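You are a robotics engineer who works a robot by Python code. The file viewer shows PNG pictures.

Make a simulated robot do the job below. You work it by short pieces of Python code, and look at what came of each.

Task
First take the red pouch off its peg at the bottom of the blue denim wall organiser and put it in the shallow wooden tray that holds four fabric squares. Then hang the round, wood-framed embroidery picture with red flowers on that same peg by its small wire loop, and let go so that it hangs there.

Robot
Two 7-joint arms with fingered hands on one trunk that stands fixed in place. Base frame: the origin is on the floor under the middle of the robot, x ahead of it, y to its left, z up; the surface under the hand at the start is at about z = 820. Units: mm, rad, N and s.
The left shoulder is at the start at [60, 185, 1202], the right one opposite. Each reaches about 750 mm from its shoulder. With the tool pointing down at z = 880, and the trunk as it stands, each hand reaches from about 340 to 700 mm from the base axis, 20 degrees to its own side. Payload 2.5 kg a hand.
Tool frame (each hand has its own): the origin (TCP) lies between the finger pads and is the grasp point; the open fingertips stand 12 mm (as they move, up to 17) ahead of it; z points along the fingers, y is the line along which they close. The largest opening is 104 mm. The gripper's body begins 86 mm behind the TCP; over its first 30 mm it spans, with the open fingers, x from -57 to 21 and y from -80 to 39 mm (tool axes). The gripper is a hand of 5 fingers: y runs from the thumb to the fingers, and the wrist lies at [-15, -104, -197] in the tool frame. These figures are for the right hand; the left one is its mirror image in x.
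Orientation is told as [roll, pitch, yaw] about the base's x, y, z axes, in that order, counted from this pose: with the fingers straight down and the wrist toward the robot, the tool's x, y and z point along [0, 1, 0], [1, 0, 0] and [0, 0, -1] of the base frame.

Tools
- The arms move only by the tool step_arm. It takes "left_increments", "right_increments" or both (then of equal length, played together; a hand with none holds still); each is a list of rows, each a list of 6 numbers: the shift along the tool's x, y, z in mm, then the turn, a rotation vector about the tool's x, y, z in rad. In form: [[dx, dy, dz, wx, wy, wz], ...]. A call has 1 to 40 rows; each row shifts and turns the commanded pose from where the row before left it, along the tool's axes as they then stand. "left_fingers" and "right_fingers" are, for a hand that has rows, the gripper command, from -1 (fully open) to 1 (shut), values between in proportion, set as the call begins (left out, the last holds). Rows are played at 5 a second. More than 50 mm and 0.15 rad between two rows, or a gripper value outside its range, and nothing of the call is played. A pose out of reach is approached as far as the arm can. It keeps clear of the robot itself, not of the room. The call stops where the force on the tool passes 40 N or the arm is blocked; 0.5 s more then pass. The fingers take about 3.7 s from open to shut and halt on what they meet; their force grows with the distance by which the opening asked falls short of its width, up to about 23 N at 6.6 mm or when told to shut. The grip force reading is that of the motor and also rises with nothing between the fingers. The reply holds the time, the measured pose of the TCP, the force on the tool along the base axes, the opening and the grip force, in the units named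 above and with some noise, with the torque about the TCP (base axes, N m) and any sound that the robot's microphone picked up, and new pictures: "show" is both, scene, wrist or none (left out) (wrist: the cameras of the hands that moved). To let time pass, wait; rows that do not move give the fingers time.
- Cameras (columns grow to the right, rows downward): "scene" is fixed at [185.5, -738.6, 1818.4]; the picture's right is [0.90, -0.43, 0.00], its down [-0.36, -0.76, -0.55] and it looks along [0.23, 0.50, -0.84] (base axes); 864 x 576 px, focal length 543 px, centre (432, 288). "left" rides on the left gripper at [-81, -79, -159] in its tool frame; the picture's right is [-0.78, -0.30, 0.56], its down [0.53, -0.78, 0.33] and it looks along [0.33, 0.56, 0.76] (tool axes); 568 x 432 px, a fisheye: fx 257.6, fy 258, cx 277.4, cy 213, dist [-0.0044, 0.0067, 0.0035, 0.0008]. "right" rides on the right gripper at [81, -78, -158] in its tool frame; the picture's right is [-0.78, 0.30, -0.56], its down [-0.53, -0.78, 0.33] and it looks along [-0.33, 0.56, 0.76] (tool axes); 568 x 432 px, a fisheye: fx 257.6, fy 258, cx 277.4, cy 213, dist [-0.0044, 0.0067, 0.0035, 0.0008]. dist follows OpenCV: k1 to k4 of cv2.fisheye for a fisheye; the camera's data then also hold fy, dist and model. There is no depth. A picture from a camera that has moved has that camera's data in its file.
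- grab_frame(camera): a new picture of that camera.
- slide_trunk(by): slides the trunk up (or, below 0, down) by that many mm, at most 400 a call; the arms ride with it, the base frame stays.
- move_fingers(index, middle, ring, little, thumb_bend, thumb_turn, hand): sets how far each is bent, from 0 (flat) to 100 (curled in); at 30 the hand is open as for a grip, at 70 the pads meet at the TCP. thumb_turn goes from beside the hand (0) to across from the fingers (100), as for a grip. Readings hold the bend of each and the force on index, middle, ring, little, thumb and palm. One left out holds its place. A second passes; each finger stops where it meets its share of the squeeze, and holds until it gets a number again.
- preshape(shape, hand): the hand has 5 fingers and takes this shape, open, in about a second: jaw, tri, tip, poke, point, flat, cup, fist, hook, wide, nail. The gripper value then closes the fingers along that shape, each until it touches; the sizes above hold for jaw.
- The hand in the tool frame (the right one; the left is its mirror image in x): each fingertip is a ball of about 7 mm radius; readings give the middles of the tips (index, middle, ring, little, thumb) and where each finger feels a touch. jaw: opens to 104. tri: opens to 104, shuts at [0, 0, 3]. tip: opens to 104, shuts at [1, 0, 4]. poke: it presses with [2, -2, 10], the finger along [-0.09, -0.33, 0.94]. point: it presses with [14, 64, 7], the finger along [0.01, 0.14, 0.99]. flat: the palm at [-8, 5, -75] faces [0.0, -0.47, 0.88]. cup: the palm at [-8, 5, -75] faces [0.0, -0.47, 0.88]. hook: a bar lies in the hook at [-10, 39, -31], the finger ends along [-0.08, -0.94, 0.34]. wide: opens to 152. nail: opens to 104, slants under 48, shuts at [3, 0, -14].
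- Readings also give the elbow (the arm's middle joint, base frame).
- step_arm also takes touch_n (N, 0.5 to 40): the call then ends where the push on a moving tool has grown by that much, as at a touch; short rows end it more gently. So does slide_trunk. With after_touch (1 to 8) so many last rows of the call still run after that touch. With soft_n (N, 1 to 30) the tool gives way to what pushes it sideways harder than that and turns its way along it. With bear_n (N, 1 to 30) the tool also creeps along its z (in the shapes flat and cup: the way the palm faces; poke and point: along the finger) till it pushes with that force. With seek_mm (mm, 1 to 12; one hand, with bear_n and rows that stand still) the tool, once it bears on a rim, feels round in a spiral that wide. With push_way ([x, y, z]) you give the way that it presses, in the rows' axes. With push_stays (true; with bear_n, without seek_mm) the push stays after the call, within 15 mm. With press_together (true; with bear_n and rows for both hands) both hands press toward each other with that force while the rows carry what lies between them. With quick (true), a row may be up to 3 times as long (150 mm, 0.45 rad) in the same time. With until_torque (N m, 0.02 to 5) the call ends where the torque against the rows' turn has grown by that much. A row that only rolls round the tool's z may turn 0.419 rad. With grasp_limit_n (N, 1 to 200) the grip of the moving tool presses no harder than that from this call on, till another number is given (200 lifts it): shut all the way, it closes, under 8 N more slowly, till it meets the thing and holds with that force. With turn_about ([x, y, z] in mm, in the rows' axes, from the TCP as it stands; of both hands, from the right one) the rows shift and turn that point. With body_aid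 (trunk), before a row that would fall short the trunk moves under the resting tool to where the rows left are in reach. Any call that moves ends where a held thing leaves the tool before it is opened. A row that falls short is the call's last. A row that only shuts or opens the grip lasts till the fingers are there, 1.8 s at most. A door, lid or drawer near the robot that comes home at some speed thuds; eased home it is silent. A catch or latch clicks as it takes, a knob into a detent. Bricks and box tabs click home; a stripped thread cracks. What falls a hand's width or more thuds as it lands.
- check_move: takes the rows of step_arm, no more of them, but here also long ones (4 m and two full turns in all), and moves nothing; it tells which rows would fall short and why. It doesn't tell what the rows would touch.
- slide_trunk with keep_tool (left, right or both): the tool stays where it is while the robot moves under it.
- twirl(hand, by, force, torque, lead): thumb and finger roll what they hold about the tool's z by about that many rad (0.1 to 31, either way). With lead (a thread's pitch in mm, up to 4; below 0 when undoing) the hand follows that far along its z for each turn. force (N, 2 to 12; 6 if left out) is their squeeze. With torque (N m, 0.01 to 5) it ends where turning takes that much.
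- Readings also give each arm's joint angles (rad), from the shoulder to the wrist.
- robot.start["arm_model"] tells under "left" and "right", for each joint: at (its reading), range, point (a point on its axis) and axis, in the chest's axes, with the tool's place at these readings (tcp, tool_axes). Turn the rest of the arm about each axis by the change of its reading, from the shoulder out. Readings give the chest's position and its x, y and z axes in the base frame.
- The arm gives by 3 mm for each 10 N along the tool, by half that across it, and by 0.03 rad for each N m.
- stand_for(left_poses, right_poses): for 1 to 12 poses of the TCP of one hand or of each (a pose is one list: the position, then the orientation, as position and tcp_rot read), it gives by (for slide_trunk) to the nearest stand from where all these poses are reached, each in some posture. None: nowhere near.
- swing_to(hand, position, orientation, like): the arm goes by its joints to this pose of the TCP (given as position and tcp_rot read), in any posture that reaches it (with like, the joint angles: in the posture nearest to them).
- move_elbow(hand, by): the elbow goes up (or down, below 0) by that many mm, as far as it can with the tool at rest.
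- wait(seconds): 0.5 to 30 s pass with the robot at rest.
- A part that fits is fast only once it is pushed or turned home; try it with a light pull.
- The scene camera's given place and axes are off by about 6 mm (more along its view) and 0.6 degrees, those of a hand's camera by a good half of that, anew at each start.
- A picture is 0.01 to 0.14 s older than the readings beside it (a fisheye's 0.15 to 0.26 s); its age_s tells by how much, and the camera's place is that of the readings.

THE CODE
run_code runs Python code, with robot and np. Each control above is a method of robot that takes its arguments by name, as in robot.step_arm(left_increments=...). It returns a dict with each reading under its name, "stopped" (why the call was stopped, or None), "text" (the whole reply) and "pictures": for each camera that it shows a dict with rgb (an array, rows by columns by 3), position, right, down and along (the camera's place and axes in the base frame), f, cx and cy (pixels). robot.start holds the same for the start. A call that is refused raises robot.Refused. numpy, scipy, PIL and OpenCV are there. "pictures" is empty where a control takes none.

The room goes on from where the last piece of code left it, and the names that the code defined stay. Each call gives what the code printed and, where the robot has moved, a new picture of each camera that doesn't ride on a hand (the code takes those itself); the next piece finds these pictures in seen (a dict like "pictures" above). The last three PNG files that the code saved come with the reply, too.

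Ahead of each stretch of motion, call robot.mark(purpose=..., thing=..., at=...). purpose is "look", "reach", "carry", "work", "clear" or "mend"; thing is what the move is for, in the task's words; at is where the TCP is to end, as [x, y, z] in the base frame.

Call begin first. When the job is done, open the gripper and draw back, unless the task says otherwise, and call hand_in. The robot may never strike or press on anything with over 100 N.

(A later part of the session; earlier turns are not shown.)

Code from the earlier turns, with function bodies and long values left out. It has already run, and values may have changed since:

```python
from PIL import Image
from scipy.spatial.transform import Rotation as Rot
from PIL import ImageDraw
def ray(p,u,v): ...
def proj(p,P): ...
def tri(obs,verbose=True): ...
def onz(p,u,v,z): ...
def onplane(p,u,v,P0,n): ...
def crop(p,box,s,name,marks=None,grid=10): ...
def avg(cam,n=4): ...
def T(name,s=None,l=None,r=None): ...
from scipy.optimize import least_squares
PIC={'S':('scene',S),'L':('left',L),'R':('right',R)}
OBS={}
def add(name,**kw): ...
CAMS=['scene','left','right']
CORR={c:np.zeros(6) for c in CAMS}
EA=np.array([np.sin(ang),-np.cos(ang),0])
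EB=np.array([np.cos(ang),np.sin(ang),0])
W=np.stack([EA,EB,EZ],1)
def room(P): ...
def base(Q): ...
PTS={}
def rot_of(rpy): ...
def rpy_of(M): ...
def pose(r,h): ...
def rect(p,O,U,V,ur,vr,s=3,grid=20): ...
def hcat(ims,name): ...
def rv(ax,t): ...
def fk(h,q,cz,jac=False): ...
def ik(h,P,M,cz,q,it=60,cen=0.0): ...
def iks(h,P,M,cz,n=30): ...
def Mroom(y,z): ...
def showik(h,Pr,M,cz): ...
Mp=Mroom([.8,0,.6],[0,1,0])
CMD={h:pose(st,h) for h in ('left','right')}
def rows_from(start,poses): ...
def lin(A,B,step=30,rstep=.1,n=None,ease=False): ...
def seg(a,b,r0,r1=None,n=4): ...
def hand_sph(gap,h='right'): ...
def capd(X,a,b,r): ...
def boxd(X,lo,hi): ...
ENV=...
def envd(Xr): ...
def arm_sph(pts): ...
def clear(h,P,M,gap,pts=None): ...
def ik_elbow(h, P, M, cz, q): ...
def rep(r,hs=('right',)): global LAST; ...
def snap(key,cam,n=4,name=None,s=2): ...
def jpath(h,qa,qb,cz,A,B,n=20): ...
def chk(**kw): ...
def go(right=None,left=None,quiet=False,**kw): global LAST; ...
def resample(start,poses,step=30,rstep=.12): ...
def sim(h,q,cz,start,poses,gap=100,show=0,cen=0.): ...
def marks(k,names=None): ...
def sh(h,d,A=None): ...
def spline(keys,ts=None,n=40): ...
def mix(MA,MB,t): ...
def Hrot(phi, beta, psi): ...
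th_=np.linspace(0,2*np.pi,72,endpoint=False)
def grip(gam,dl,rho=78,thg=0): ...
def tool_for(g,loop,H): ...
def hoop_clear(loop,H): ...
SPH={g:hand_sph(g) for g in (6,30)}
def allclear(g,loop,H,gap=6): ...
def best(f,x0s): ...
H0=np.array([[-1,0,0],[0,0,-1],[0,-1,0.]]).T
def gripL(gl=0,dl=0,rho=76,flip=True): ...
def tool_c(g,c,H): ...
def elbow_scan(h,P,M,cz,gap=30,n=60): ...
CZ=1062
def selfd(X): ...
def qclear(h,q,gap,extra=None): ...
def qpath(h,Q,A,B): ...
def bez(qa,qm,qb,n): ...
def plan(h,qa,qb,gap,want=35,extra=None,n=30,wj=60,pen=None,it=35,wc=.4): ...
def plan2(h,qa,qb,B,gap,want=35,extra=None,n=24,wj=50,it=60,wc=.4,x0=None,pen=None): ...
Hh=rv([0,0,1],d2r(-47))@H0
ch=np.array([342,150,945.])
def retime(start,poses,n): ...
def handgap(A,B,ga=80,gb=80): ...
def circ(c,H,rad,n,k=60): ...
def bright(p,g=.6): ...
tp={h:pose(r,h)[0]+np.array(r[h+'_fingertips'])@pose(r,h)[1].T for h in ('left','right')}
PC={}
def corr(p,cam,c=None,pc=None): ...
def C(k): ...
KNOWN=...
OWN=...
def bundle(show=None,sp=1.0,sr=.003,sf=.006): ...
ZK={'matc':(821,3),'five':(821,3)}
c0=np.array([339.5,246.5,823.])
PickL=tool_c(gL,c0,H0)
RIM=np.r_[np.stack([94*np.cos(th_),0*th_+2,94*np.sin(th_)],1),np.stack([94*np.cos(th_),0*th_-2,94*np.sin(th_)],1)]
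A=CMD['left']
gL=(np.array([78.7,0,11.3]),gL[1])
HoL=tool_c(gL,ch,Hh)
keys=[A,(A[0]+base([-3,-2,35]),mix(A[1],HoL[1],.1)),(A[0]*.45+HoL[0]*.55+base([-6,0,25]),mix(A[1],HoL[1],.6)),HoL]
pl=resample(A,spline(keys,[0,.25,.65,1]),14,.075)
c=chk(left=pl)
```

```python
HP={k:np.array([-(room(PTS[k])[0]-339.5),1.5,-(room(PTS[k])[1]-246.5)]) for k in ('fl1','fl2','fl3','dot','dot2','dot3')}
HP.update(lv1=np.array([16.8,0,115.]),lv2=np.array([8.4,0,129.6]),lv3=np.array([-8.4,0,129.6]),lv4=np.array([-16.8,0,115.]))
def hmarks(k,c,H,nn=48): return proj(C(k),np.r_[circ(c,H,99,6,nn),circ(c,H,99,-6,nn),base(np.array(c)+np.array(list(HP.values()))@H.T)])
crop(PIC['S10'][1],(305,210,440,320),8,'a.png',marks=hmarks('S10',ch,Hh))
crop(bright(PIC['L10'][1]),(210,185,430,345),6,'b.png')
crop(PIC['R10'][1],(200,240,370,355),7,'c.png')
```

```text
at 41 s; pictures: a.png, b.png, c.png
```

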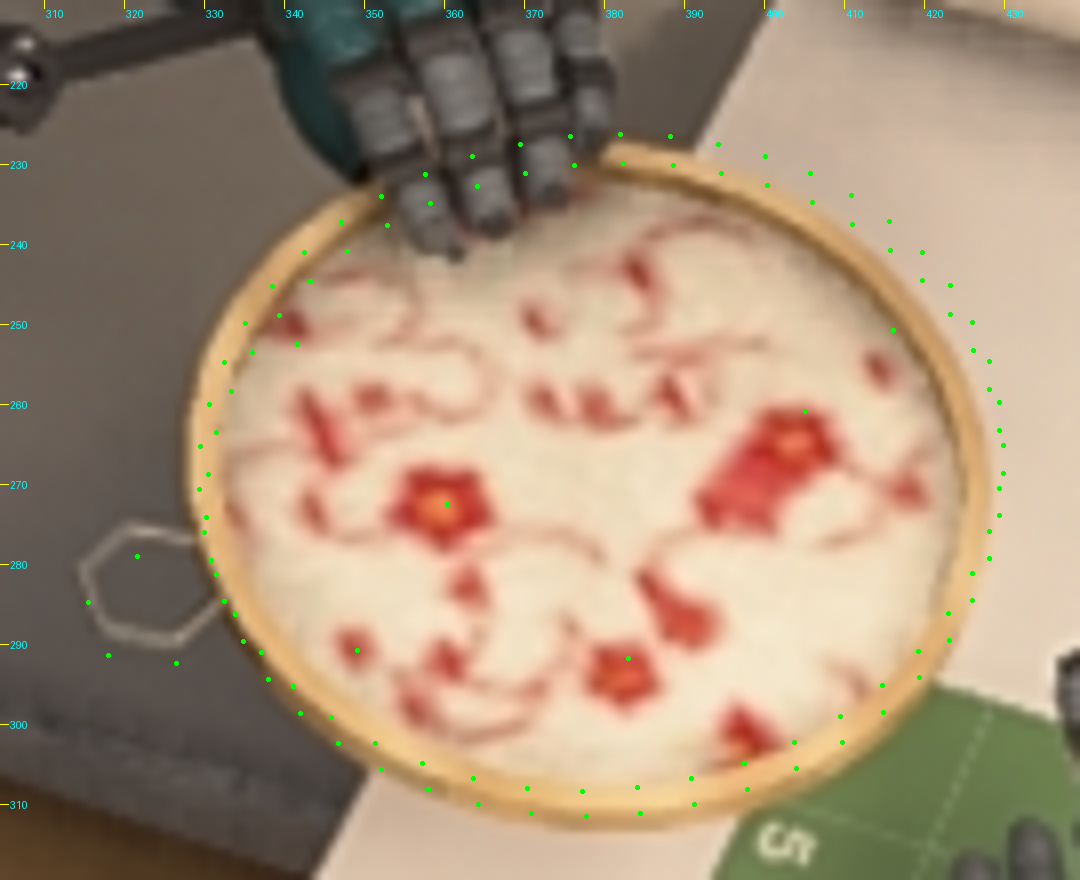

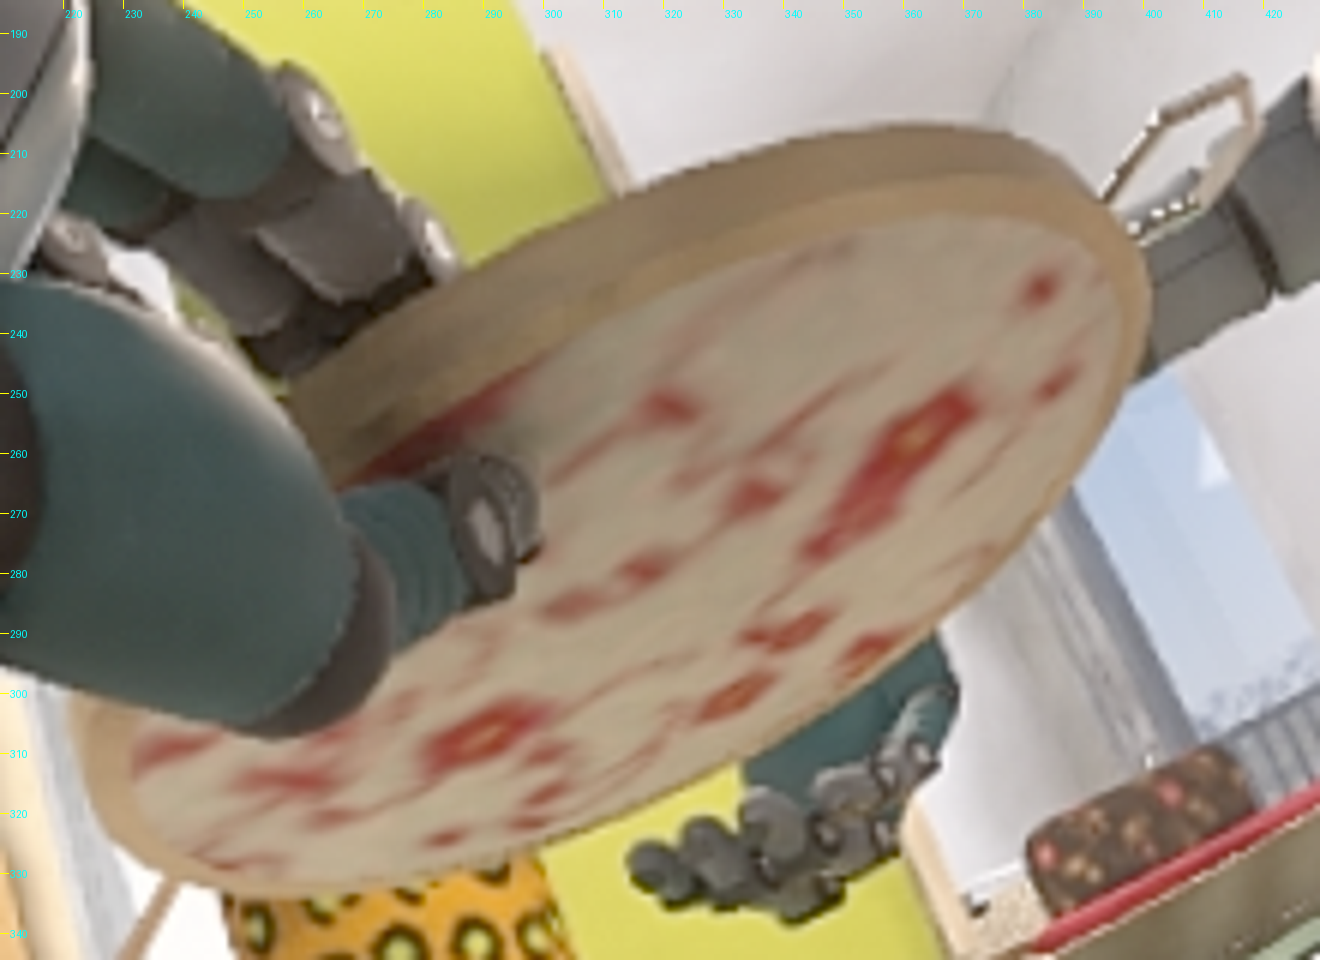

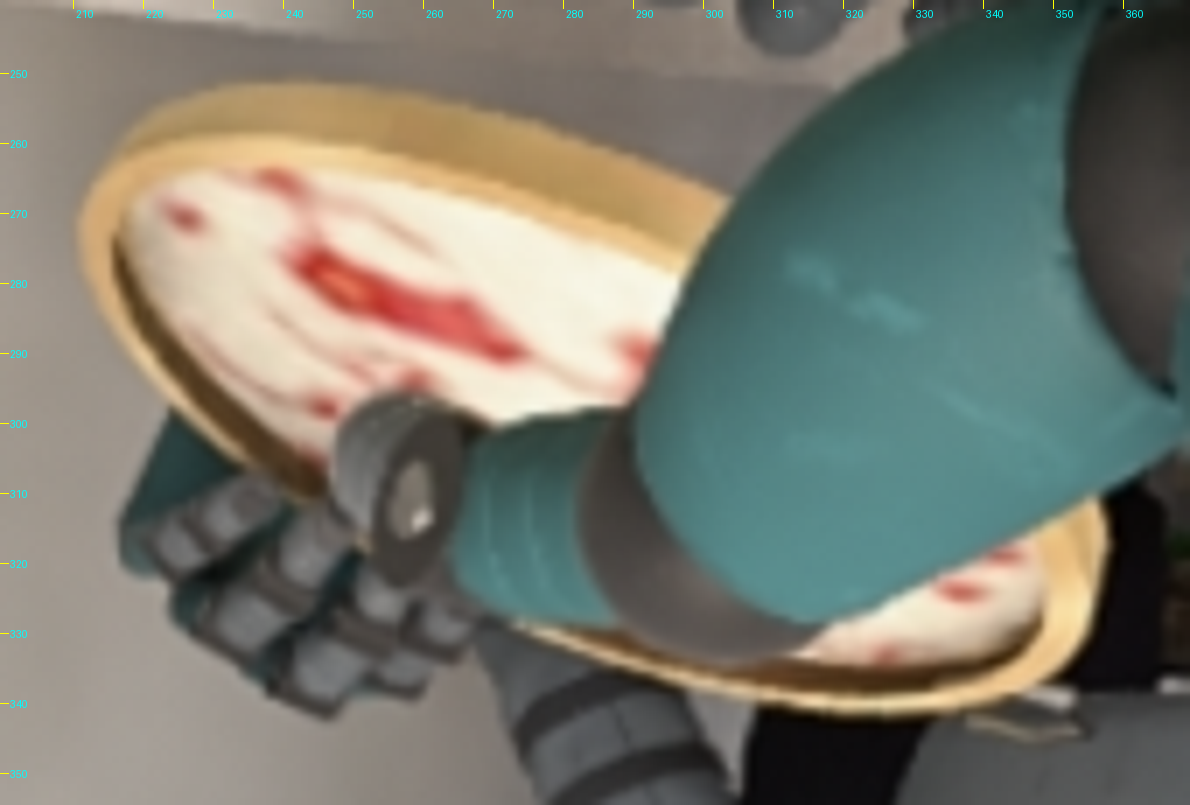

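```python
for n in OBS: OBS[n].pop('R8',None)
add('blue_end',R10=(14.3,260.2));add('dowelR',R10=(99.3,204.7));add('grey',R10=(84.3,370.8));add('blue_endL',R10=(183.8,327.2),L10=(41,195),L9=(144.7,191.3));add('grey',L10=(95,188.5));add('black',L10=(111.5,161.5),L9=(204.7,153))
bundle(show=['tiptop','tipbot','blue_end','fl1','dowelR','five','grey','blue_endL','black'])
def fit_hoop(c,H,pts,curves=(),prior=(30,.3)):
    def f(x):
        cc=np.array(c)+x[:3]; HH=Rot.from_rotvec(x[3:]/100).as_matrix()@H; r=list(x[:3]/prior[0])+list(x[3:]/100/prior[1])
        for k,d in pts.items():
            p=C(k)
            for n,uv in d.items(): r+=list((proj(p,base(cc+HH@HP[n]))-uv)/.7)
        for k,rad,n,uvs in curves:
            U=proj(C(k),circ(cc,HH,rad,n,360)); T_=np.roll(U,-1,0)-np.roll(U,1,0); T_/=np.linalg.norm(T_,axis=1)[:,None]
            for uv in uvs:
                i=np.linalg.norm(U-uv,axis=1).argmin(); d=U[i]-uv; r.append((d[0]*T_[i,1]-d[1]*T_[i,0])/.7)
        return np.array(r)
    s=least_squares(f,np.zeros(6),loss='soft_l1',f_scale=2,diff_step=None); print('res px',(s.fun[6:]*.7).round(1))
    return np.array(c)+s.x[:3],Rot.from_rotvec(s.x[3:]/100).as_matrix()@H
c1,H1=fit_hoop(ch,Hh,{'S10':dict(fl1=(359.5,272.8),fl2=(382.3,294),fl3=(404,264.7),dot=(414.3,255.5),dot2=(348.7,290.4),dot3=(340.8,250),lv1=(321,275.3),lv2=(314.7,280.8),lv3=(317.8,288.3),lv4=(326.3,289.7)),
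 'L10':dict(lv1=(402.8,204),lv2=(416,198),lv3=(418,205),lv4=(409,219)),'R10':dict(fl3=(247.5,280),dot=(225.7,270.5))},
 [('L10',99,-6,[(287,229.3),(315,216.5),(340,208),(365,204.7),(385,210.5)]),('L10',99,6,[(400.5,243),(385,272),(360,293.5),(333,311),(300,325),(260,333.5),(232,328)]),
  ('R10',99,6,[(230,252.5),(250,251.3),(280,258.3),(300,266.3)]),('R10',99,-6,[(210.5,272),(220,295),(280,332),(320,341.5),(345,340),(250,259.3)])])
print(c1,np.degrees(Rot.from_matrix(Hh.T@H1).as_rotvec()))
for g in (grip(38,-8,78),):
    B=tool_c(g,c1,H1); print(room(B[0]),np.degrees(Rot.from_matrix(CMD['right'][1].T@B[1]).as_rotvec()),CMD['right'][1].T@(B[0]-CMD['right'][0]))
```

```text
cost 74.77509184493368
scene [-3.929 -0.782 -8.214 -5.935 -1.851 -7.594 -3.243]
left [ 0.6   -1.025 -4.283  0.048 -1.707  5.742 -2.582]
right [ 0.172 -0.589  5.048 -2.719  0.394  1.271 -1.591]
L [ 0.3  0.6  0.4 -1.5  0.8  2.3]
R [-0.6 -0.2  0.2  0.6 -0.9  0.3]
R1 [ 0.4  0.3 -0.1 -0.7 -0.6  0.3]
L1 [ 0.2  0.2 -0.7 -2.4 -0.2  0. ]
R2 [-0.2 -0.8  0.3 -0.2  1.3  0.7]
L8 [ 0.  -0.1  0.1  0.3  0.6 -0.3]
L9 [ 0.3  0.  -0.   1.   2.4  0.6]
L10 [-0.6  0.  -0.3  0.6 -6.1 -0.5]
R10 [ 0.2 -0.5  0.   0.8  0.4  0.1]
blue_end [ 570.6  383.  1050. ] {'S': 0.2, 'L': 0.3, 'R': 0.6, 'R1': 0.4, 'L1': 0.1, 'R2': 0.1, 'L8': 0.8, 'R10': 0.3}
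blue_endL [ 231.1  383.4 1000.2] {'L': 0.4, 'R': 0.3, 'R10': 0.2, 'L10': 0.2, 'L9': 0.1}
fl1 [336.7 205.3 825.8] {'S': 0.2, 'L': 0.3, 'R': 0.2, 'L1': 0.2}
five [395.3 126.6 823.3] {'S': 0.2, 'L': 0.3, 'R': 0.1, 'L1': 0.1}
dowelR [501.  417.5 907.6] {'S': 0.7, 'R': 0.4, 'R1': 0.2, 'R10': 0.4}
black [ 420.9  418.3 1268.1] {'S': 0.2, 'L': 0.2, 'L1': 0.0, 'L8': 0.3, 'L10': 0.4, 'L9': 0.4}
grey [ 381.   418.2 1157. ] {'S': 0.3, 'R': 0.6, 'L1': 0.3, 'R10': 0.3, 'L10': 0.3}
tiptop [ 624.9  393.1 1154.9] {'R1': 0.0, 'L1': 0.5, 'S': 0.4, 'R2': 0.2}
tipbot [ 625.5  394.8 1144.9] {'R1': 0.5, 'L1': 0.3, 'S': 0.1, 'R2': 0.3}
res px [ 0.1 -0.7  0.1 -0.4 -0.2 -0.2  0.  -0.2 -0.  -0.7 -0.2 -0.3 -0.3 -0.1 -0.1 -0.3 -0.6 -0.6 -0.3 -0.3  0.   0.9 -0.6  0.7 -0.2  1.3 -0.2 -0.   2.9  3.4  1.2
  2.7 -0.3  0.2 -0.7 -1.7 -1.9 -1.1 -0.6  1.8  2.4  3.1  2.   0.1  1.4  1.3  0.3 -0.3  1.7  0.5 -2.2 -2.  -0.6  2.5]
[339.179 151.673 936.697] [ 9.128 -0.5   -5.361]
[415.536 158.858 922.484] [ 4.039 -0.5    9.786] [-27.232  22.516  84.078]
at 41 s; pictures: none, as the robot has not moved
```

```python
pts10={'S10':dict(fl1=(359.5,272.8),fl2=(382.3,294),fl3=(404,264.7),dot=(414.3,255.5),dot2=(348.7,290.4),dot3=(340.8,250),lv1=(321,275.3),lv2=(314.7,280.8),lv3=(317.8,288.3),lv4=(326.3,289.7)),
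 'L10':dict(lv1=(402.8,204),lv2=(416,198),lv3=(418,205),lv4=(409,219)),'R10':dict(fl3=(247.5,280),dot=(225.7,270.5))}
cur10=[('L10',-1,[(287,229.3),(315,216.5),(340,208),(365,204.7),(385,210.5)]),('L10',1,[(400.5,243),(385,272),(360,293.5),(333,311),(300,325),(260,333.5),(232,328),(365,213.5),(330,221.5)]),
  ('R10',1,[(230,252.5),(250,251.3),(280,258.3),(300,266.3)]),('R10',-1,[(210.5,272),(220,295),(280,332),(320,341.5),(345,340),(250,259.3)])]
HP0={k:v.copy() for k,v in HP.items()}
def f(x):
    cc=c1+x[:3]; HH=Rot.from_rotvec(x[3:6]/100).as_matrix()@H1; ht,ln,fn,rad=x[6:]; r=[(ht-6)/1.5,ln/3,(fn-1.5)/3,(rad-99)/1]
    for k,d in pts10.items():
        for n,uv in d.items():
            X=HP0[n].copy(); X[1]=ln if n[:2]=='lv' else fn; r+=list((proj(C(k),base(cc+HH@X))-uv)/.7)
    for k,sg,uvs in cur10:
        U=proj(C(k),circ(cc,HH,rad,sg*ht,360)); T_=np.roll(U,-1,0)-np.roll(U,1,0); T_/=np.linalg.norm(T_,axis=1)[:,None]
        for uv in uvs:
            i=np.linalg.norm(U-uv,axis=1).argmin(); d=U[i]-uv; r.append((d[0]*T_[i,1]-d[1]*T_[i,0])/.7)
    return np.array(r)
s=least_squares(f,np.r_[np.zeros(6),6,0,1.5,99]); print(s.x,(s.fun*.7).round(1))
c1=c1+s.x[:3]; H1=Rot.from_rotvec(s.x[3:6]/100).as_matrix()@H1; HT,ln,fn,RAD=s.x[6:]
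for n in HP: HP[n][1]=ln if n[:2]=='lv' else fn
LOOP=np.array([0,ln,115.])
print(c1,np.degrees(Rot.from_matrix(Hh.T@H1).as_rotvec()))
P,M=pose(LAST,'left'); print('left touches in hoop frame',((room(P+np.array(LAST['left_touch'])@M.T)-c1)@H1).round(1))
```

```text
[ -0.162   0.777  -0.095   0.869  -1.063   0.059   4.325  -1.691   4.521 101.725] [-0.8 -0.4  0.7  1.9  0.1 -0.   0.1  0.1 -0.3  0.1 -0.  -0.   0.   0.1 -0.2  0.6 -0.2 -0.4  0.1 -0.5 -0.4 -0.8 -0.2 -0.6 -0.4  1.  -0.9  0.9 -0.5  1.5 -0.6
  0.   3.2  1.8  1.4  1.5 -0.   0.1 -0.7 -1.2 -0.  -0.1 -0.6  1.2  1.4  1.8  1.   1.2  0.3  0.4  0.9  1.7  1.   0.3 -0.5  0.1 -1.3 -0.8  0.   0.6]
[339.017 152.45  936.602] [ 8.346 -0.566 -5.303]
left touches in hoop frame [[ 73.9  -6.2  17.8]
 [ 75.4  -6.5   1.9]
 [ 79.6  -5.4 -15.2]
 [ 90.8  -5.6 -30.1]
 [ 74.    4.3   9.6]]
at 41 s; pictures: none, as the robot has not moved
```

```python
def overlay(k,box,s,name,h,P,M,gap):
    p=C(k); crop(p,box,s,name); im=Image.open(name); d=ImageDraw.Draw(im); S_=hand_sph(gap,h)[0]; X=P+S_[:,:3]@M.T
    for x,rr in zip(X,S_[:,3]):
        u,v=proj(p,x); w=np.cross(x-p['position'],p['down']); w/=np.linalg.norm(w); rp=np.linalg.norm(proj(p,x+rr*w)-[u,v])*s
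        U=(u-box[0]+.5)*s;V=(v-box[1]+.5)*s; d.ellipse([U-rp,V-rp,U+rp,V+rp],outline=(0,255,0))
    im.save(name)
overlay('L5',(320,20,470,170),7,'a.png','right',base([633.9,375.6,1001.7]),Mp,100)
overlay('S9',(275,205,395,305),9,'b.png','left',base([260.8,235.2,824.2]),PickL[1],7)
overlay('L8',(375,125,465,230),9,'c.png','right',*CMD['right'],55)
```

```text
at 41 s; pictures: a.png, b.png, c.png
```

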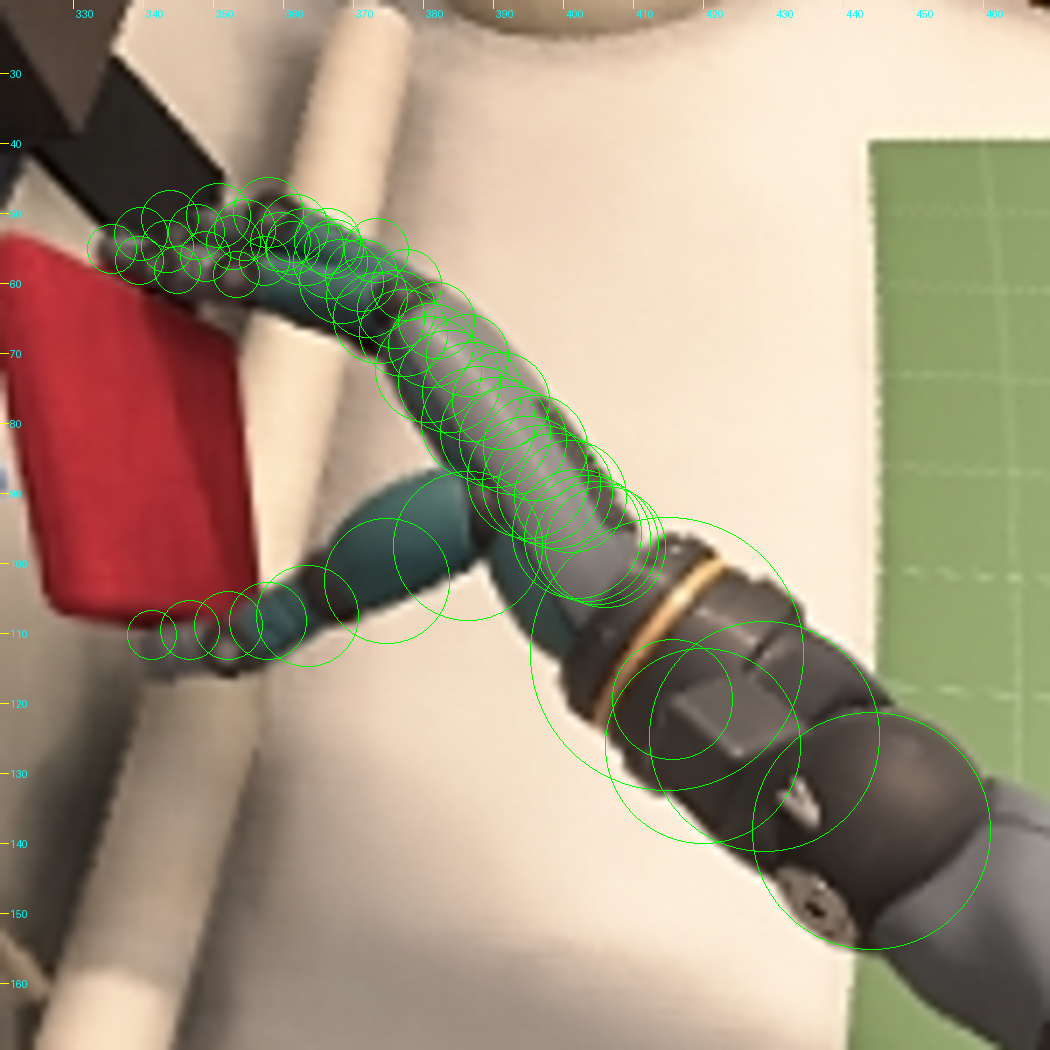

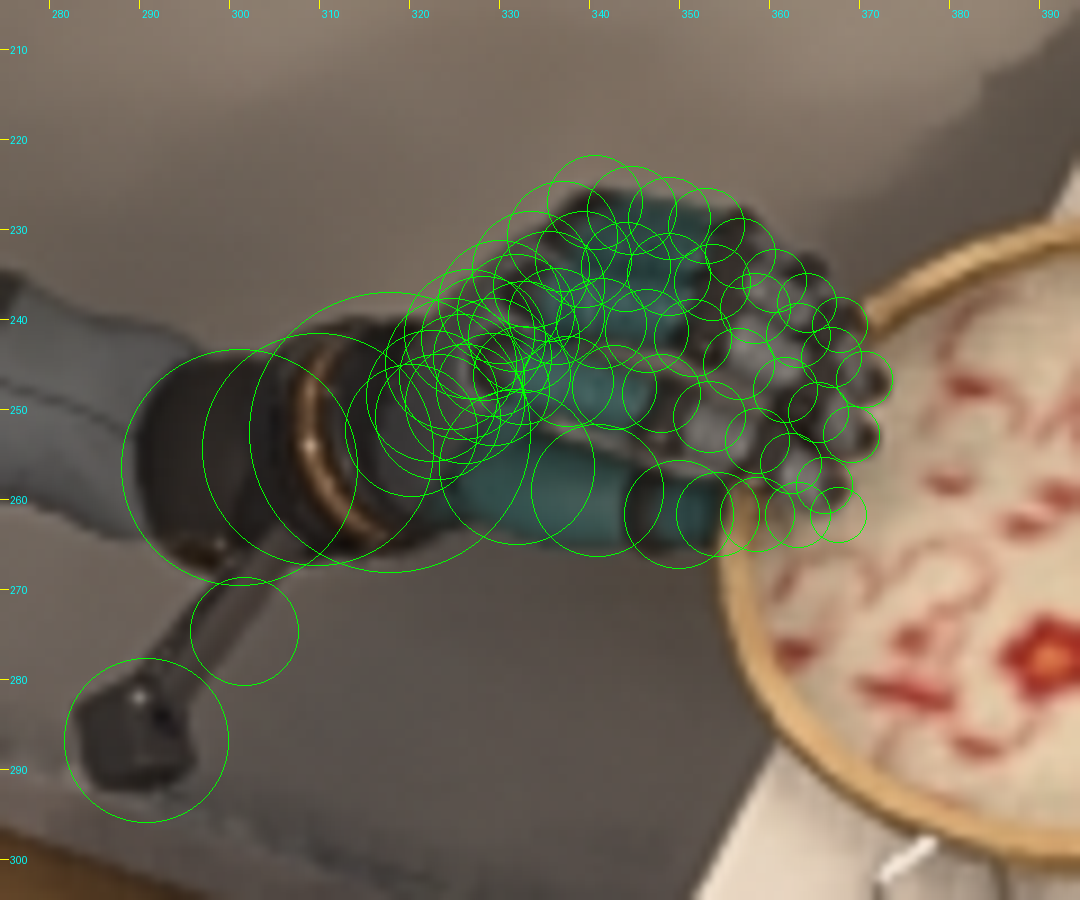

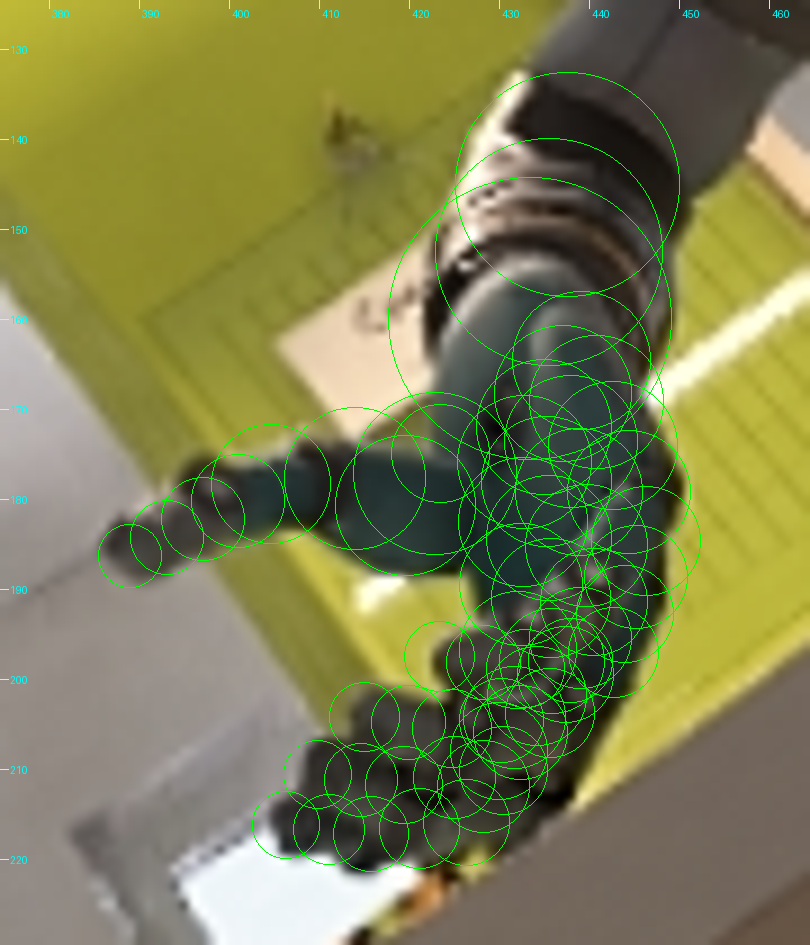

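```python
SPH[26]=hand_sph(26); SPH[6]=hand_sph(8)
PEG=np.array([625,0,1147.7])
def hung(phi,beta,psi,bl):
    H=Hrot(phi,beta,psi); return np.array([625,bl,1147.7])-H@[0,0,10.3]-H@LOOP,H
def discd(Xr,c,H):
    Y=(Xr-c)@H; q=np.stack([np.hypot(Y[:,0],Y[:,2])-100,np.abs(Y[:,1])-5.5],1); return np.linalg.norm(np.maximum(q,0),axis=1)+np.minimum(q.max(1),0)
def release(g,fin,K=10,want=9,gap=26,start=None,verbose=True):
    c,H=hung(*fin); P0_,M0_=(c+H@g[0],H@g[1]) if start is None else start; S_=SPH[gap][0]
    ts=np.arange(1,K+1)/K; sched=np.clip(1-ts/.6,0,1)
    def poses(x): 
        x=x.reshape(K,6); return [(P0_+v[:3],Rot.from_rotvec(v[3:]/100).as_matrix()@M0_) for v in x]
    def f(x):
        X=np.r_[np.zeros((1,6)),x.reshape(K,6)]; r=list((np.diff(X,axis=0)*.25).ravel())+list((np.diff(X,2,axis=0)*.3).ravel())
        for i,(P,M) in enumerate(poses(x)):
            Y=P+S_[:,:3]@M.T; r+=list(1.5*np.maximum(0,want-(envd(Y).min(1)-S_[:,3])))
            cc,HH=hung(*(np.array(fin[:3])*sched[i]),fin[3]); r+=list(1.5*np.maximum(0,4-(discd(Y,cc,HH)-S_[:,3])))
            r.append(max(0,np.linalg.norm(P+M@[-15,-104,-197]-[173,-88,CZ])-500))
        Yh=(Y-cc)@HH; beh=Yh[:,1]+S_[:,3]>-8
        r+=list(1.5*np.maximum(0,108-(np.hypot(Yh[:,0],Yh[:,2])-S_[:,3]))*FING)
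        return np.array(r)
    x0=np.outer(ts,[-55,20,-40,0,20,45]).ravel()
    s=least_squares(f,x0,max_nfev=40); ps=poses(s.x)
    if verbose:
      for i,(P,M) in enumerate(ps):
        cc,HH=hung(*(np.array(fin[:3])*sched[i]),fin[3]); print(P.round(0),M[:,2].round(2),M[:,1].round(2),clear('right',base(P),W@M,gap),'disc',(discd(P+S_[:,:3]@M.T,cc,HH)-S_[:,3]).min().round(1))
    return s.cost,ps
FING=np.array([n in('idx','mid','ring','lit') for n in SPH[26][1]])*1.
for gam,dl,fin in ((38,-8,(15,5,0,414)),(30,2,(11,10,0,420)),(45,-10,(19,4,0,412))):
    g=grip(gam,dl,77); c,H=hung(*fin); print(gam,dl,(c+H@g[0]).round(0),clear('right',*tool_c(g,c,H),26),hoop_clear(c+H@LOOP,H))
    print(release(g,fin)[0])
```

```text
38 -8 [627. 399. 956.] (np.float64(7.4), 'back', 'dowR') (np.float64(11.1), 'hoop', 'blue')
[628. 401. 951.] [0.99 0.08 0.13] [-0.06  0.99 -0.16] (np.float64(9.0), 'back', 'dowR') disc 7.2
[628. 404. 945.] [0.98 0.14 0.13] [-0.11  0.97 -0.22] (np.float64(9.5), 'back', 'dowR') disc 6.6
[628. 406. 939.] [0.97 0.2  0.12] [-0.16  0.94 -0.29] (np.float64(9.2), 'back', 'dowR') disc 5.6
[627. 408. 934.] [0.96 0.26 0.12] [-0.2   0.91 -0.36] (np.float64(9.0), 'back', 'dowR') disc 4.0
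[627. 409. 928.] [0.94 0.32 0.1 ] [-0.24  0.87 -0.42] (np.float64(9.0), 'back', 'dowR') disc 4.1
[626. 409. 923.] [0.92 0.37 0.09] [-0.28  0.83 -0.49] (np.float64(9.4), 'back', 'dowR') disc 3.9
[624. 407. 917.] [0.9  0.42 0.07] [-0.32  0.77 -0.55] (np.float64(9.8), 'lit', 'dowR') disc 4.0
[622. 404. 912.] [0.88 0.47 0.05] [-0.34  0.72 -0.6 ] (np.float64(8.9), 'lit', 'dowR') disc 5.0
[619. 401. 907.] [0.86 0.51 0.04] [-0.36  0.66 -0.66] (np.float64(8.9), 'idx', 'roll') disc 3.8
[615. 397. 901.] [0.84 0.54 0.02] [-0.37  0.61 -0.7 ] (np.float64(8.8), 'idx', 'roll') disc 8.5
36.470355510264824
30 2 [624. 388. 955.] (np.float64(7.6), 'cam', 'table') (np.float64(11.5), 'hoop', 'blue')
[625. 391. 944.] [0.97 0.13 0.21] [-0.07  0.95 -0.29] (np.float64(8.9), 'back', 'dowR') disc 6.2
[625. 395. 935.] [0.96 0.22 0.19] [-0.12  0.9  -0.41] (np.float64(9.0), 'back', 'dowR') disc 3.8
[625. 397. 925.] [0.94 0.29 0.16] [-0.17  0.84 -0.52] (np.float64(9.6), 'back', 'dowR') disc 4.9
[624. 397. 917.] [0.93 0.36 0.13] [-0.21  0.76 -0.62] (np.float64(9.6), 'lit', 'dowR') disc 4.2
[623. 397. 910.] [0.91 0.41 0.09] [-0.24  0.68 -0.69] (np.float64(8.8), 'idx', 'roll') disc 3.7
[621. 395. 906.] [0.89 0.45 0.07] [-0.26  0.62 -0.74] (np.float64(8.7), 'idx', 'roll') disc 3.6
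[620. 394. 904.] [0.88 0.46 0.05] [-0.26  0.59 -0.76] (np.float64(9.2), 'idx', 'roll') disc 6.9
[619. 393. 903.] [0.88 0.47 0.05] [-0.27  0.58 -0.77] (np.float64(9.5), 'idx', 'roll') disc 8.5
[619. 393. 902.] [0.88 0.47 0.05] [-0.27  0.58 -0.77] (np.float64(9.7), 'idx', 'roll') disc 9.2
[619. 393. 902.] [0.88 0.47 0.05] [-0.27  0.57 -0.77] (np.float64(9.8), 'idx', 'roll') disc 9.6
48.494721166452706
45 -10 [632. 401. 960.] (np.float64(9.7), 'back', 'dowR') (np.float64(10.9), 'hoop', 'blue')
[630. 402. 953.] [0.99 0.09 0.14] [-0.07  0.99 -0.11] (np.float64(11.7), 'cam', 'table') disc 7.1
[627. 404. 945.] [0.98 0.17 0.12] [-0.15  0.98 -0.15] (np.float64(10.7), 'cam', 'table') disc 6.7
[625. 406. 937.] [0.96 0.24 0.1 ] [-0.22  0.96 -0.19] (np.float64(10.2), 'cam', 'table') disc 6.4
[622. 408. 929.] [0.95 0.32 0.08] [-0.29  0.93 -0.23] (np.float64(10.3), 'cam', 'table') disc 6.3
[620. 409. 922.] [0.92 0.39 0.05] [-0.36  0.89 -0.27] (np.float64(10.0), 'lit', 'dowR') disc 4.6
[617. 410. 915.] [0.89 0.45 0.02] [-0.43  0.85 -0.3 ] (np.float64(9.0), 'lit', 'dowR') disc 4.0
[613. 410. 908.] [ 0.86  0.52 -0.  ] [-0.49  0.81 -0.34] (np.float64(8.8), 'lit', 'dowR') disc 3.8
[608. 409. 903.] [ 0.82  0.57 -0.02] [-0.53  0.76 -0.37] (np.float64(9.1), 'lit', 'dowR') disc 3.9
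[603. 406. 898.] [ 0.79  0.61 -0.04] [-0.57  0.71 -0.4 ] (np.float64(8.9), 'idx', 'roll') disc 3.7
[597. 402. 894.] [ 0.76  0.65 -0.06] [-0.61  0.67 -0.43] (np.float64(8.8), 'idx', 'roll') disc 7.9
41.18124443210395
at 41 s; pictures: none, as the robot has not moved
```

```python
gR=grip(38,-8,77); HoR=tool_c(gR,c1,H1); A=CMD['right']
keys=[A,(HoR[0]+HoR[1]@[24,-2,-58],HoR[1]),(HoR[0]+HoR[1]@[12,0,-28],HoR[1]),HoR]
pr=resample(A,keys[1:],13,.07)
S55=hand_sph(55)[0]
print([round((discd(room(p+S55[:,:3]@m.T),c1,H1)-S55[:,3]).min()) for p,m in pr],handgap(CMD['left'],HoR,8,55))
res=sim('right',LAST['right_joint angles'],CZ,A,pr,55); print(res); c=chk(right=pr)
if 'every row' in c['text'] and res[1][0]>8:
    robot.mark(purpose='reach',thing='embroidery picture',at=list(HoR[0]))
    r=go(right=pr+[HoR],right_fingers=0.38,grasp_limit_n=18); rep(r,('left',))
    snap('L11','left');snap('R11','right');snap('S11','scene')
    crop(bright(PIC['L11'][1]),(210,185,430,365),5,'a.png',marks=hmarks('L11',c1,H1))
    crop(PIC['R11'][1],(180,200,400,370),5,'b.png',marks=hmarks('R11',c1,H1))
    crop(PIC['S11'][1],(305,210,465,360),6,'c.png',marks=hmarks('S11',c1,H1))
```

```text
[27, 23, 24, 21, 22, 22, 22, 18] 110.6163683623877
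(array([ 0.932,  1.374, -1.004,  1.747, -0.716,  1.208, -1.201]), (np.float64(19.8), 'lit', 'tray'), np.float64(0.1), array([ 403., -230., 1030.]))
every row is in reach
t 43.6 stopped: None chest [2.5, -1.0, 1061.2]
right P [414.1 159.5 925.2] err [-0.5 -0.2  1.8] rot err [ 0.003  0.003 -0.   ] F [-0.4 -1.1  0.6] Mo [ 0.02  0.04 -0.01] gap 47.4 grip 0.0
  q [0.918, 1.368, -0.984, 1.744, -0.721, 1.213, -1.196] elbow [ 401. -229. 1027.] ff [0.1, 0.0, 0.0, 0.0, 0.0, 0.1] bend [52.0, 52.0, 52.0, 52.0, 51.0, 100.0]
  tips [[6.1, 30.4, 3.4], [-11.1, 31.0, 4.0], [-27.3, 31.3, -0.3], [-43.6, 32.8, -12.4], [-0.2, -30.7, 2.7]]
   left_touch [[-5.8, 5.4, 3.3], [10.2, 4.3, 2.7], [27.0, 2.0, -1.1], [41.5, 1.4, -10.8], [0.2, -6.1, 2.6]]
   right joints allow a turn about the tool's z of [1.396, -0.873]
t 43.6 stopped: None chest [2.5, -1.0, 1061.2]
left P [278.1 201.7 945.3] err [-2.   1.9  0.3] rot err [ 0.001  0.001 -0.001] F [-0.2 -0.1 -1. ] Mo [0.02 0.02 0.  ] gap 7.6 grip 15.8
  q [0.476, 0.599, -0.935, 1.723, -0.007, 0.974, 1.0] elbow [-103.  355.  861.] ff [8.8, 3.3, 1.1, 0.8, 14.8, 0.1] bend [67.0, 69.0, 70.0, 71.0, 67.0, 100.0]
  tips [[-4.9, 10.3, 4.1], [10.2, 9.0, 3.0], [27.6, 8.5, -0.8], [42.8, 6.8, -12.2], [-0.2, -10.5, 2.3]]
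   left_touch [[-5.8, 5.4, 3.3], [10.2, 4.3, 2.7], [27.0, 2.0, -1.1], [41.5, 1.4, -10.8], [0.2, -6.1, 2.6]]
   right joints allow a turn about the tool's z of [1.396, -0.873]
at 44 s; pictures: scene, a.png, b.png, c.png
```

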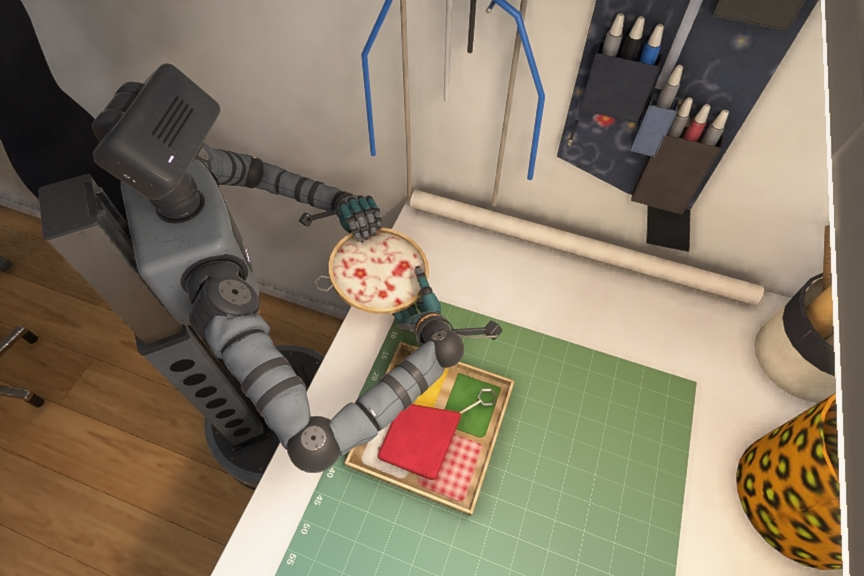

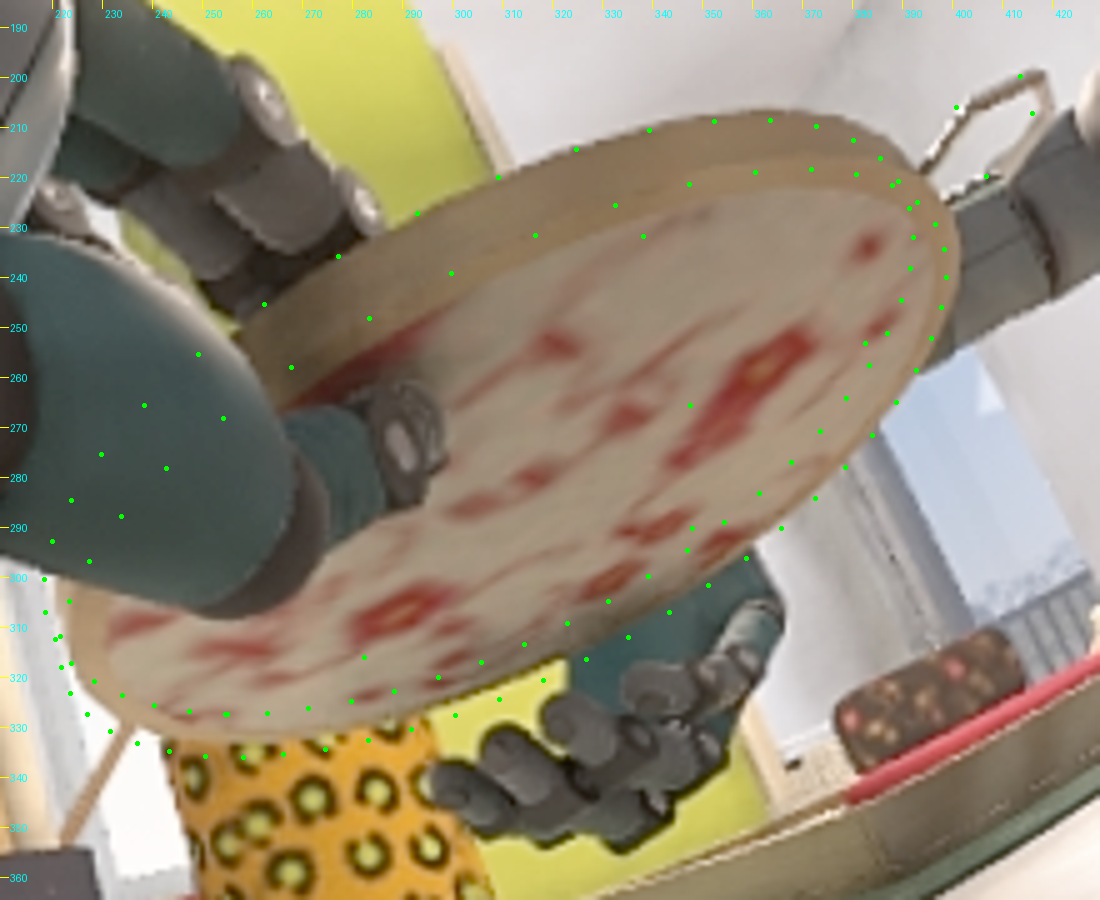

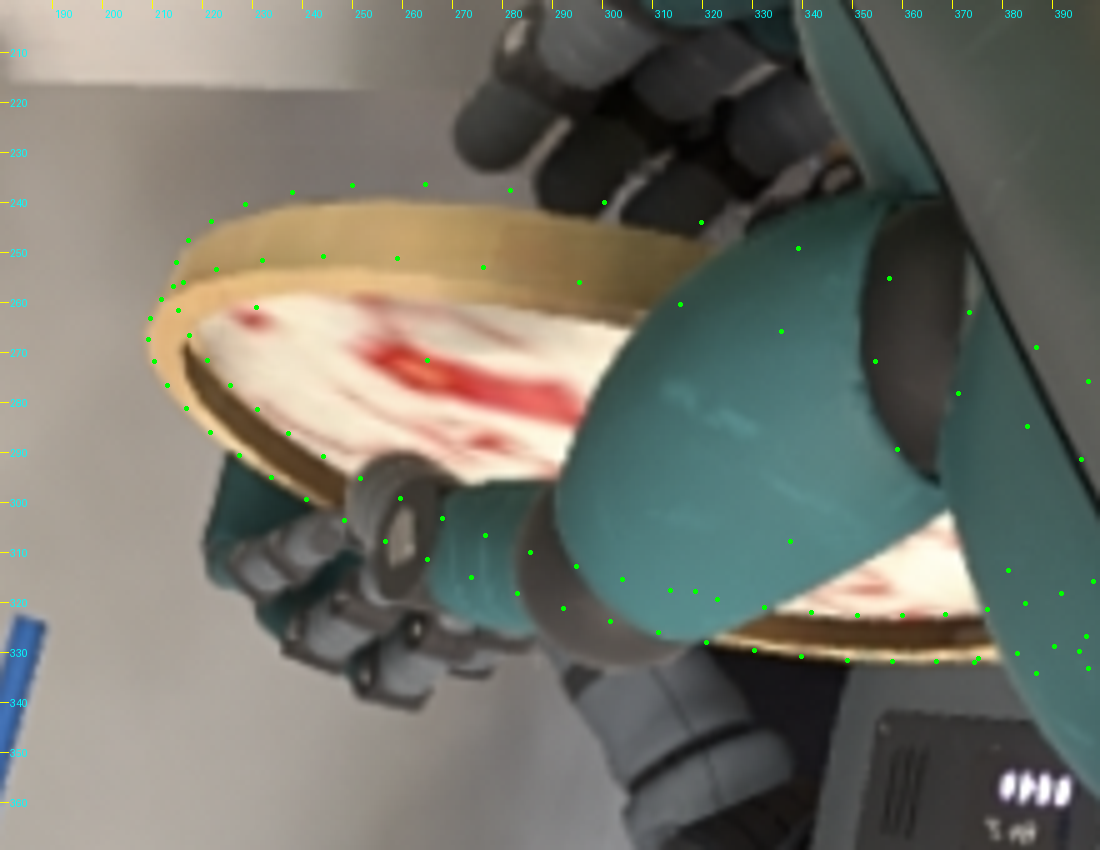

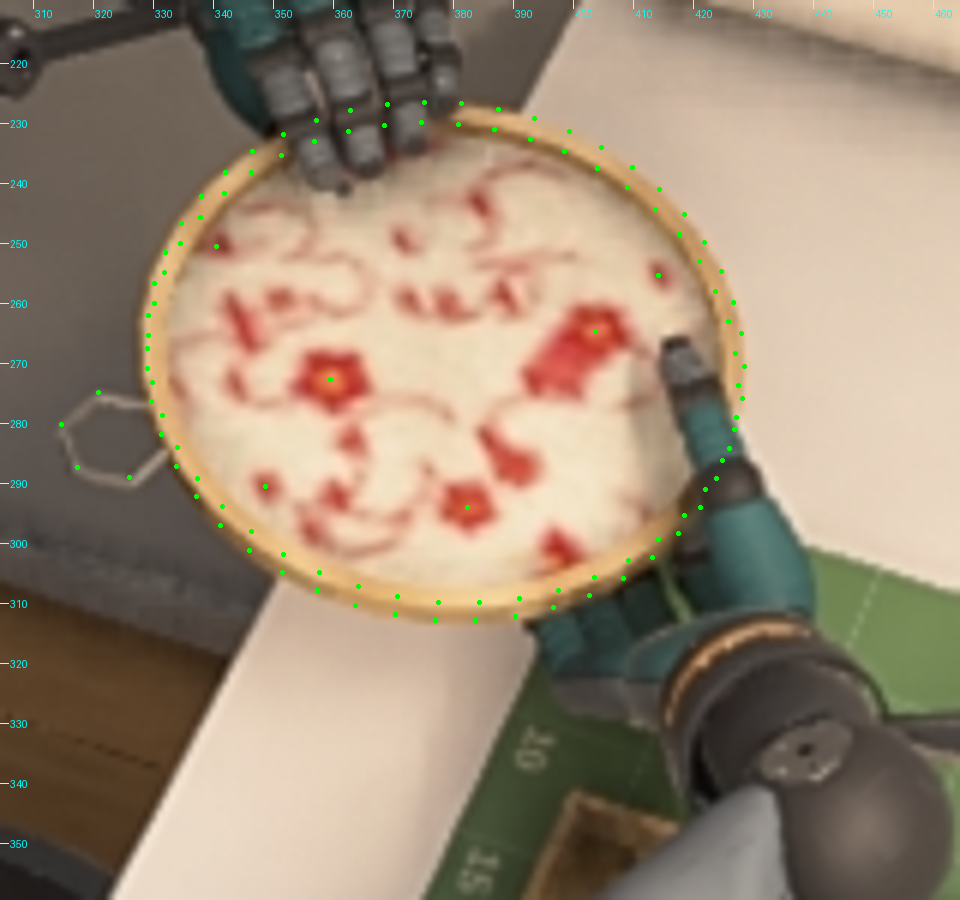

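```python
r=go(right=[CMD['right']]*8,right_fingers=1.0,grasp_limit_n=18); rep(r,('left',))
```

```text
t 47.1 stopped: None chest [2.5, -1.0, 1061.2]
right P [413.9 159.7 925.5] err [-0.7  0.   2.1] rot err [ 0.003  0.003 -0.003] F [-0.4 -0.1  0.4] Mo [ 0.05 -0.12 -0.04] gap 3.4 grip 17.8
  q [0.918, 1.37, -0.984, 1.747, -0.723, 1.21, -1.196] elbow [ 401. -230. 1028.] ff [9.1, 4.7, 2.2, 1.6, 17.1, 0.0] bend [70.0, 70.0, 70.0, 71.0, 64.0, 100.0]
  tips [[6.1, 6.0, 4.7], [-10.9, 6.6, 3.6], [-27.4, 6.3, -0.5], [-42.9, 4.9, -12.1], [0.2, -14.5, 2.8]]
   left_mean force [-0.12, 0.21, -0.38]
   left_touch [[-7.0, 6.6, 3.6], [9.4, 4.0, 2.9], [27.1, 0.8, -1.5], None, [0.4, -6.4, 3.6]]
   right_mean force [0.01, -0.17, 0.08]
   right_touch [[6.3, 1.8, 3.7], [-11.0, 2.1, 4.2], [-27.9, 1.2, 0.3], [-43.0, -0.1, -11.5], [0.1, -8.8, 2.1]]
   right joints allow a turn about the tool's z of [1.396, -0.873]
t 47.1 stopped: None chest [2.5, -1.0, 1061.2]
left P [277.9 201.8 945.4] err [-2.2  2.   0.4] rot err [-0.     0.001 -0.006] F [-0.8 -0.6  0.2] Mo [-0.08  0.07 -0.01] gap 7.2 grip 16.2
  q [0.475, 0.599, -0.934, 1.724, -0.005, 0.972, 1.0] elbow [-103.  355.  861.] ff [9.7, 3.0, 0.6, 0.1, 13.3, 0.0] bend [67.0, 70.0, 70.0, 71.0, 67.0, 100.0]
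  tips [[-5.2, 9.5, 3.8], [10.2, 9.0, 3.0], [27.9, 7.1, -0.5], [43.8, 5.5, -12.9], [-0.8, -11.1, 2.1]]
   left_mean force [-0.12, 0.21, -0.38]
   left_touch [[-7.0, 6.6, 3.6], [9.4, 4.0, 2.9], [27.1, 0.8, -1.5], None, [0.4, -6.4, 3.6]]
   right_mean force [0.01, -0.17, 0.08]
   right_touch [[6.3, 1.8, 3.7], [-11.0, 2.1, 4.2], [-27.9, 1.2, 0.3], [-43.0, -0.1, -11.5], [0.1, -8.8, 2.1]]
   right joints allow a turn about the tool's z of [1.396, -0.873]
at 47 s; pictures: scene
```

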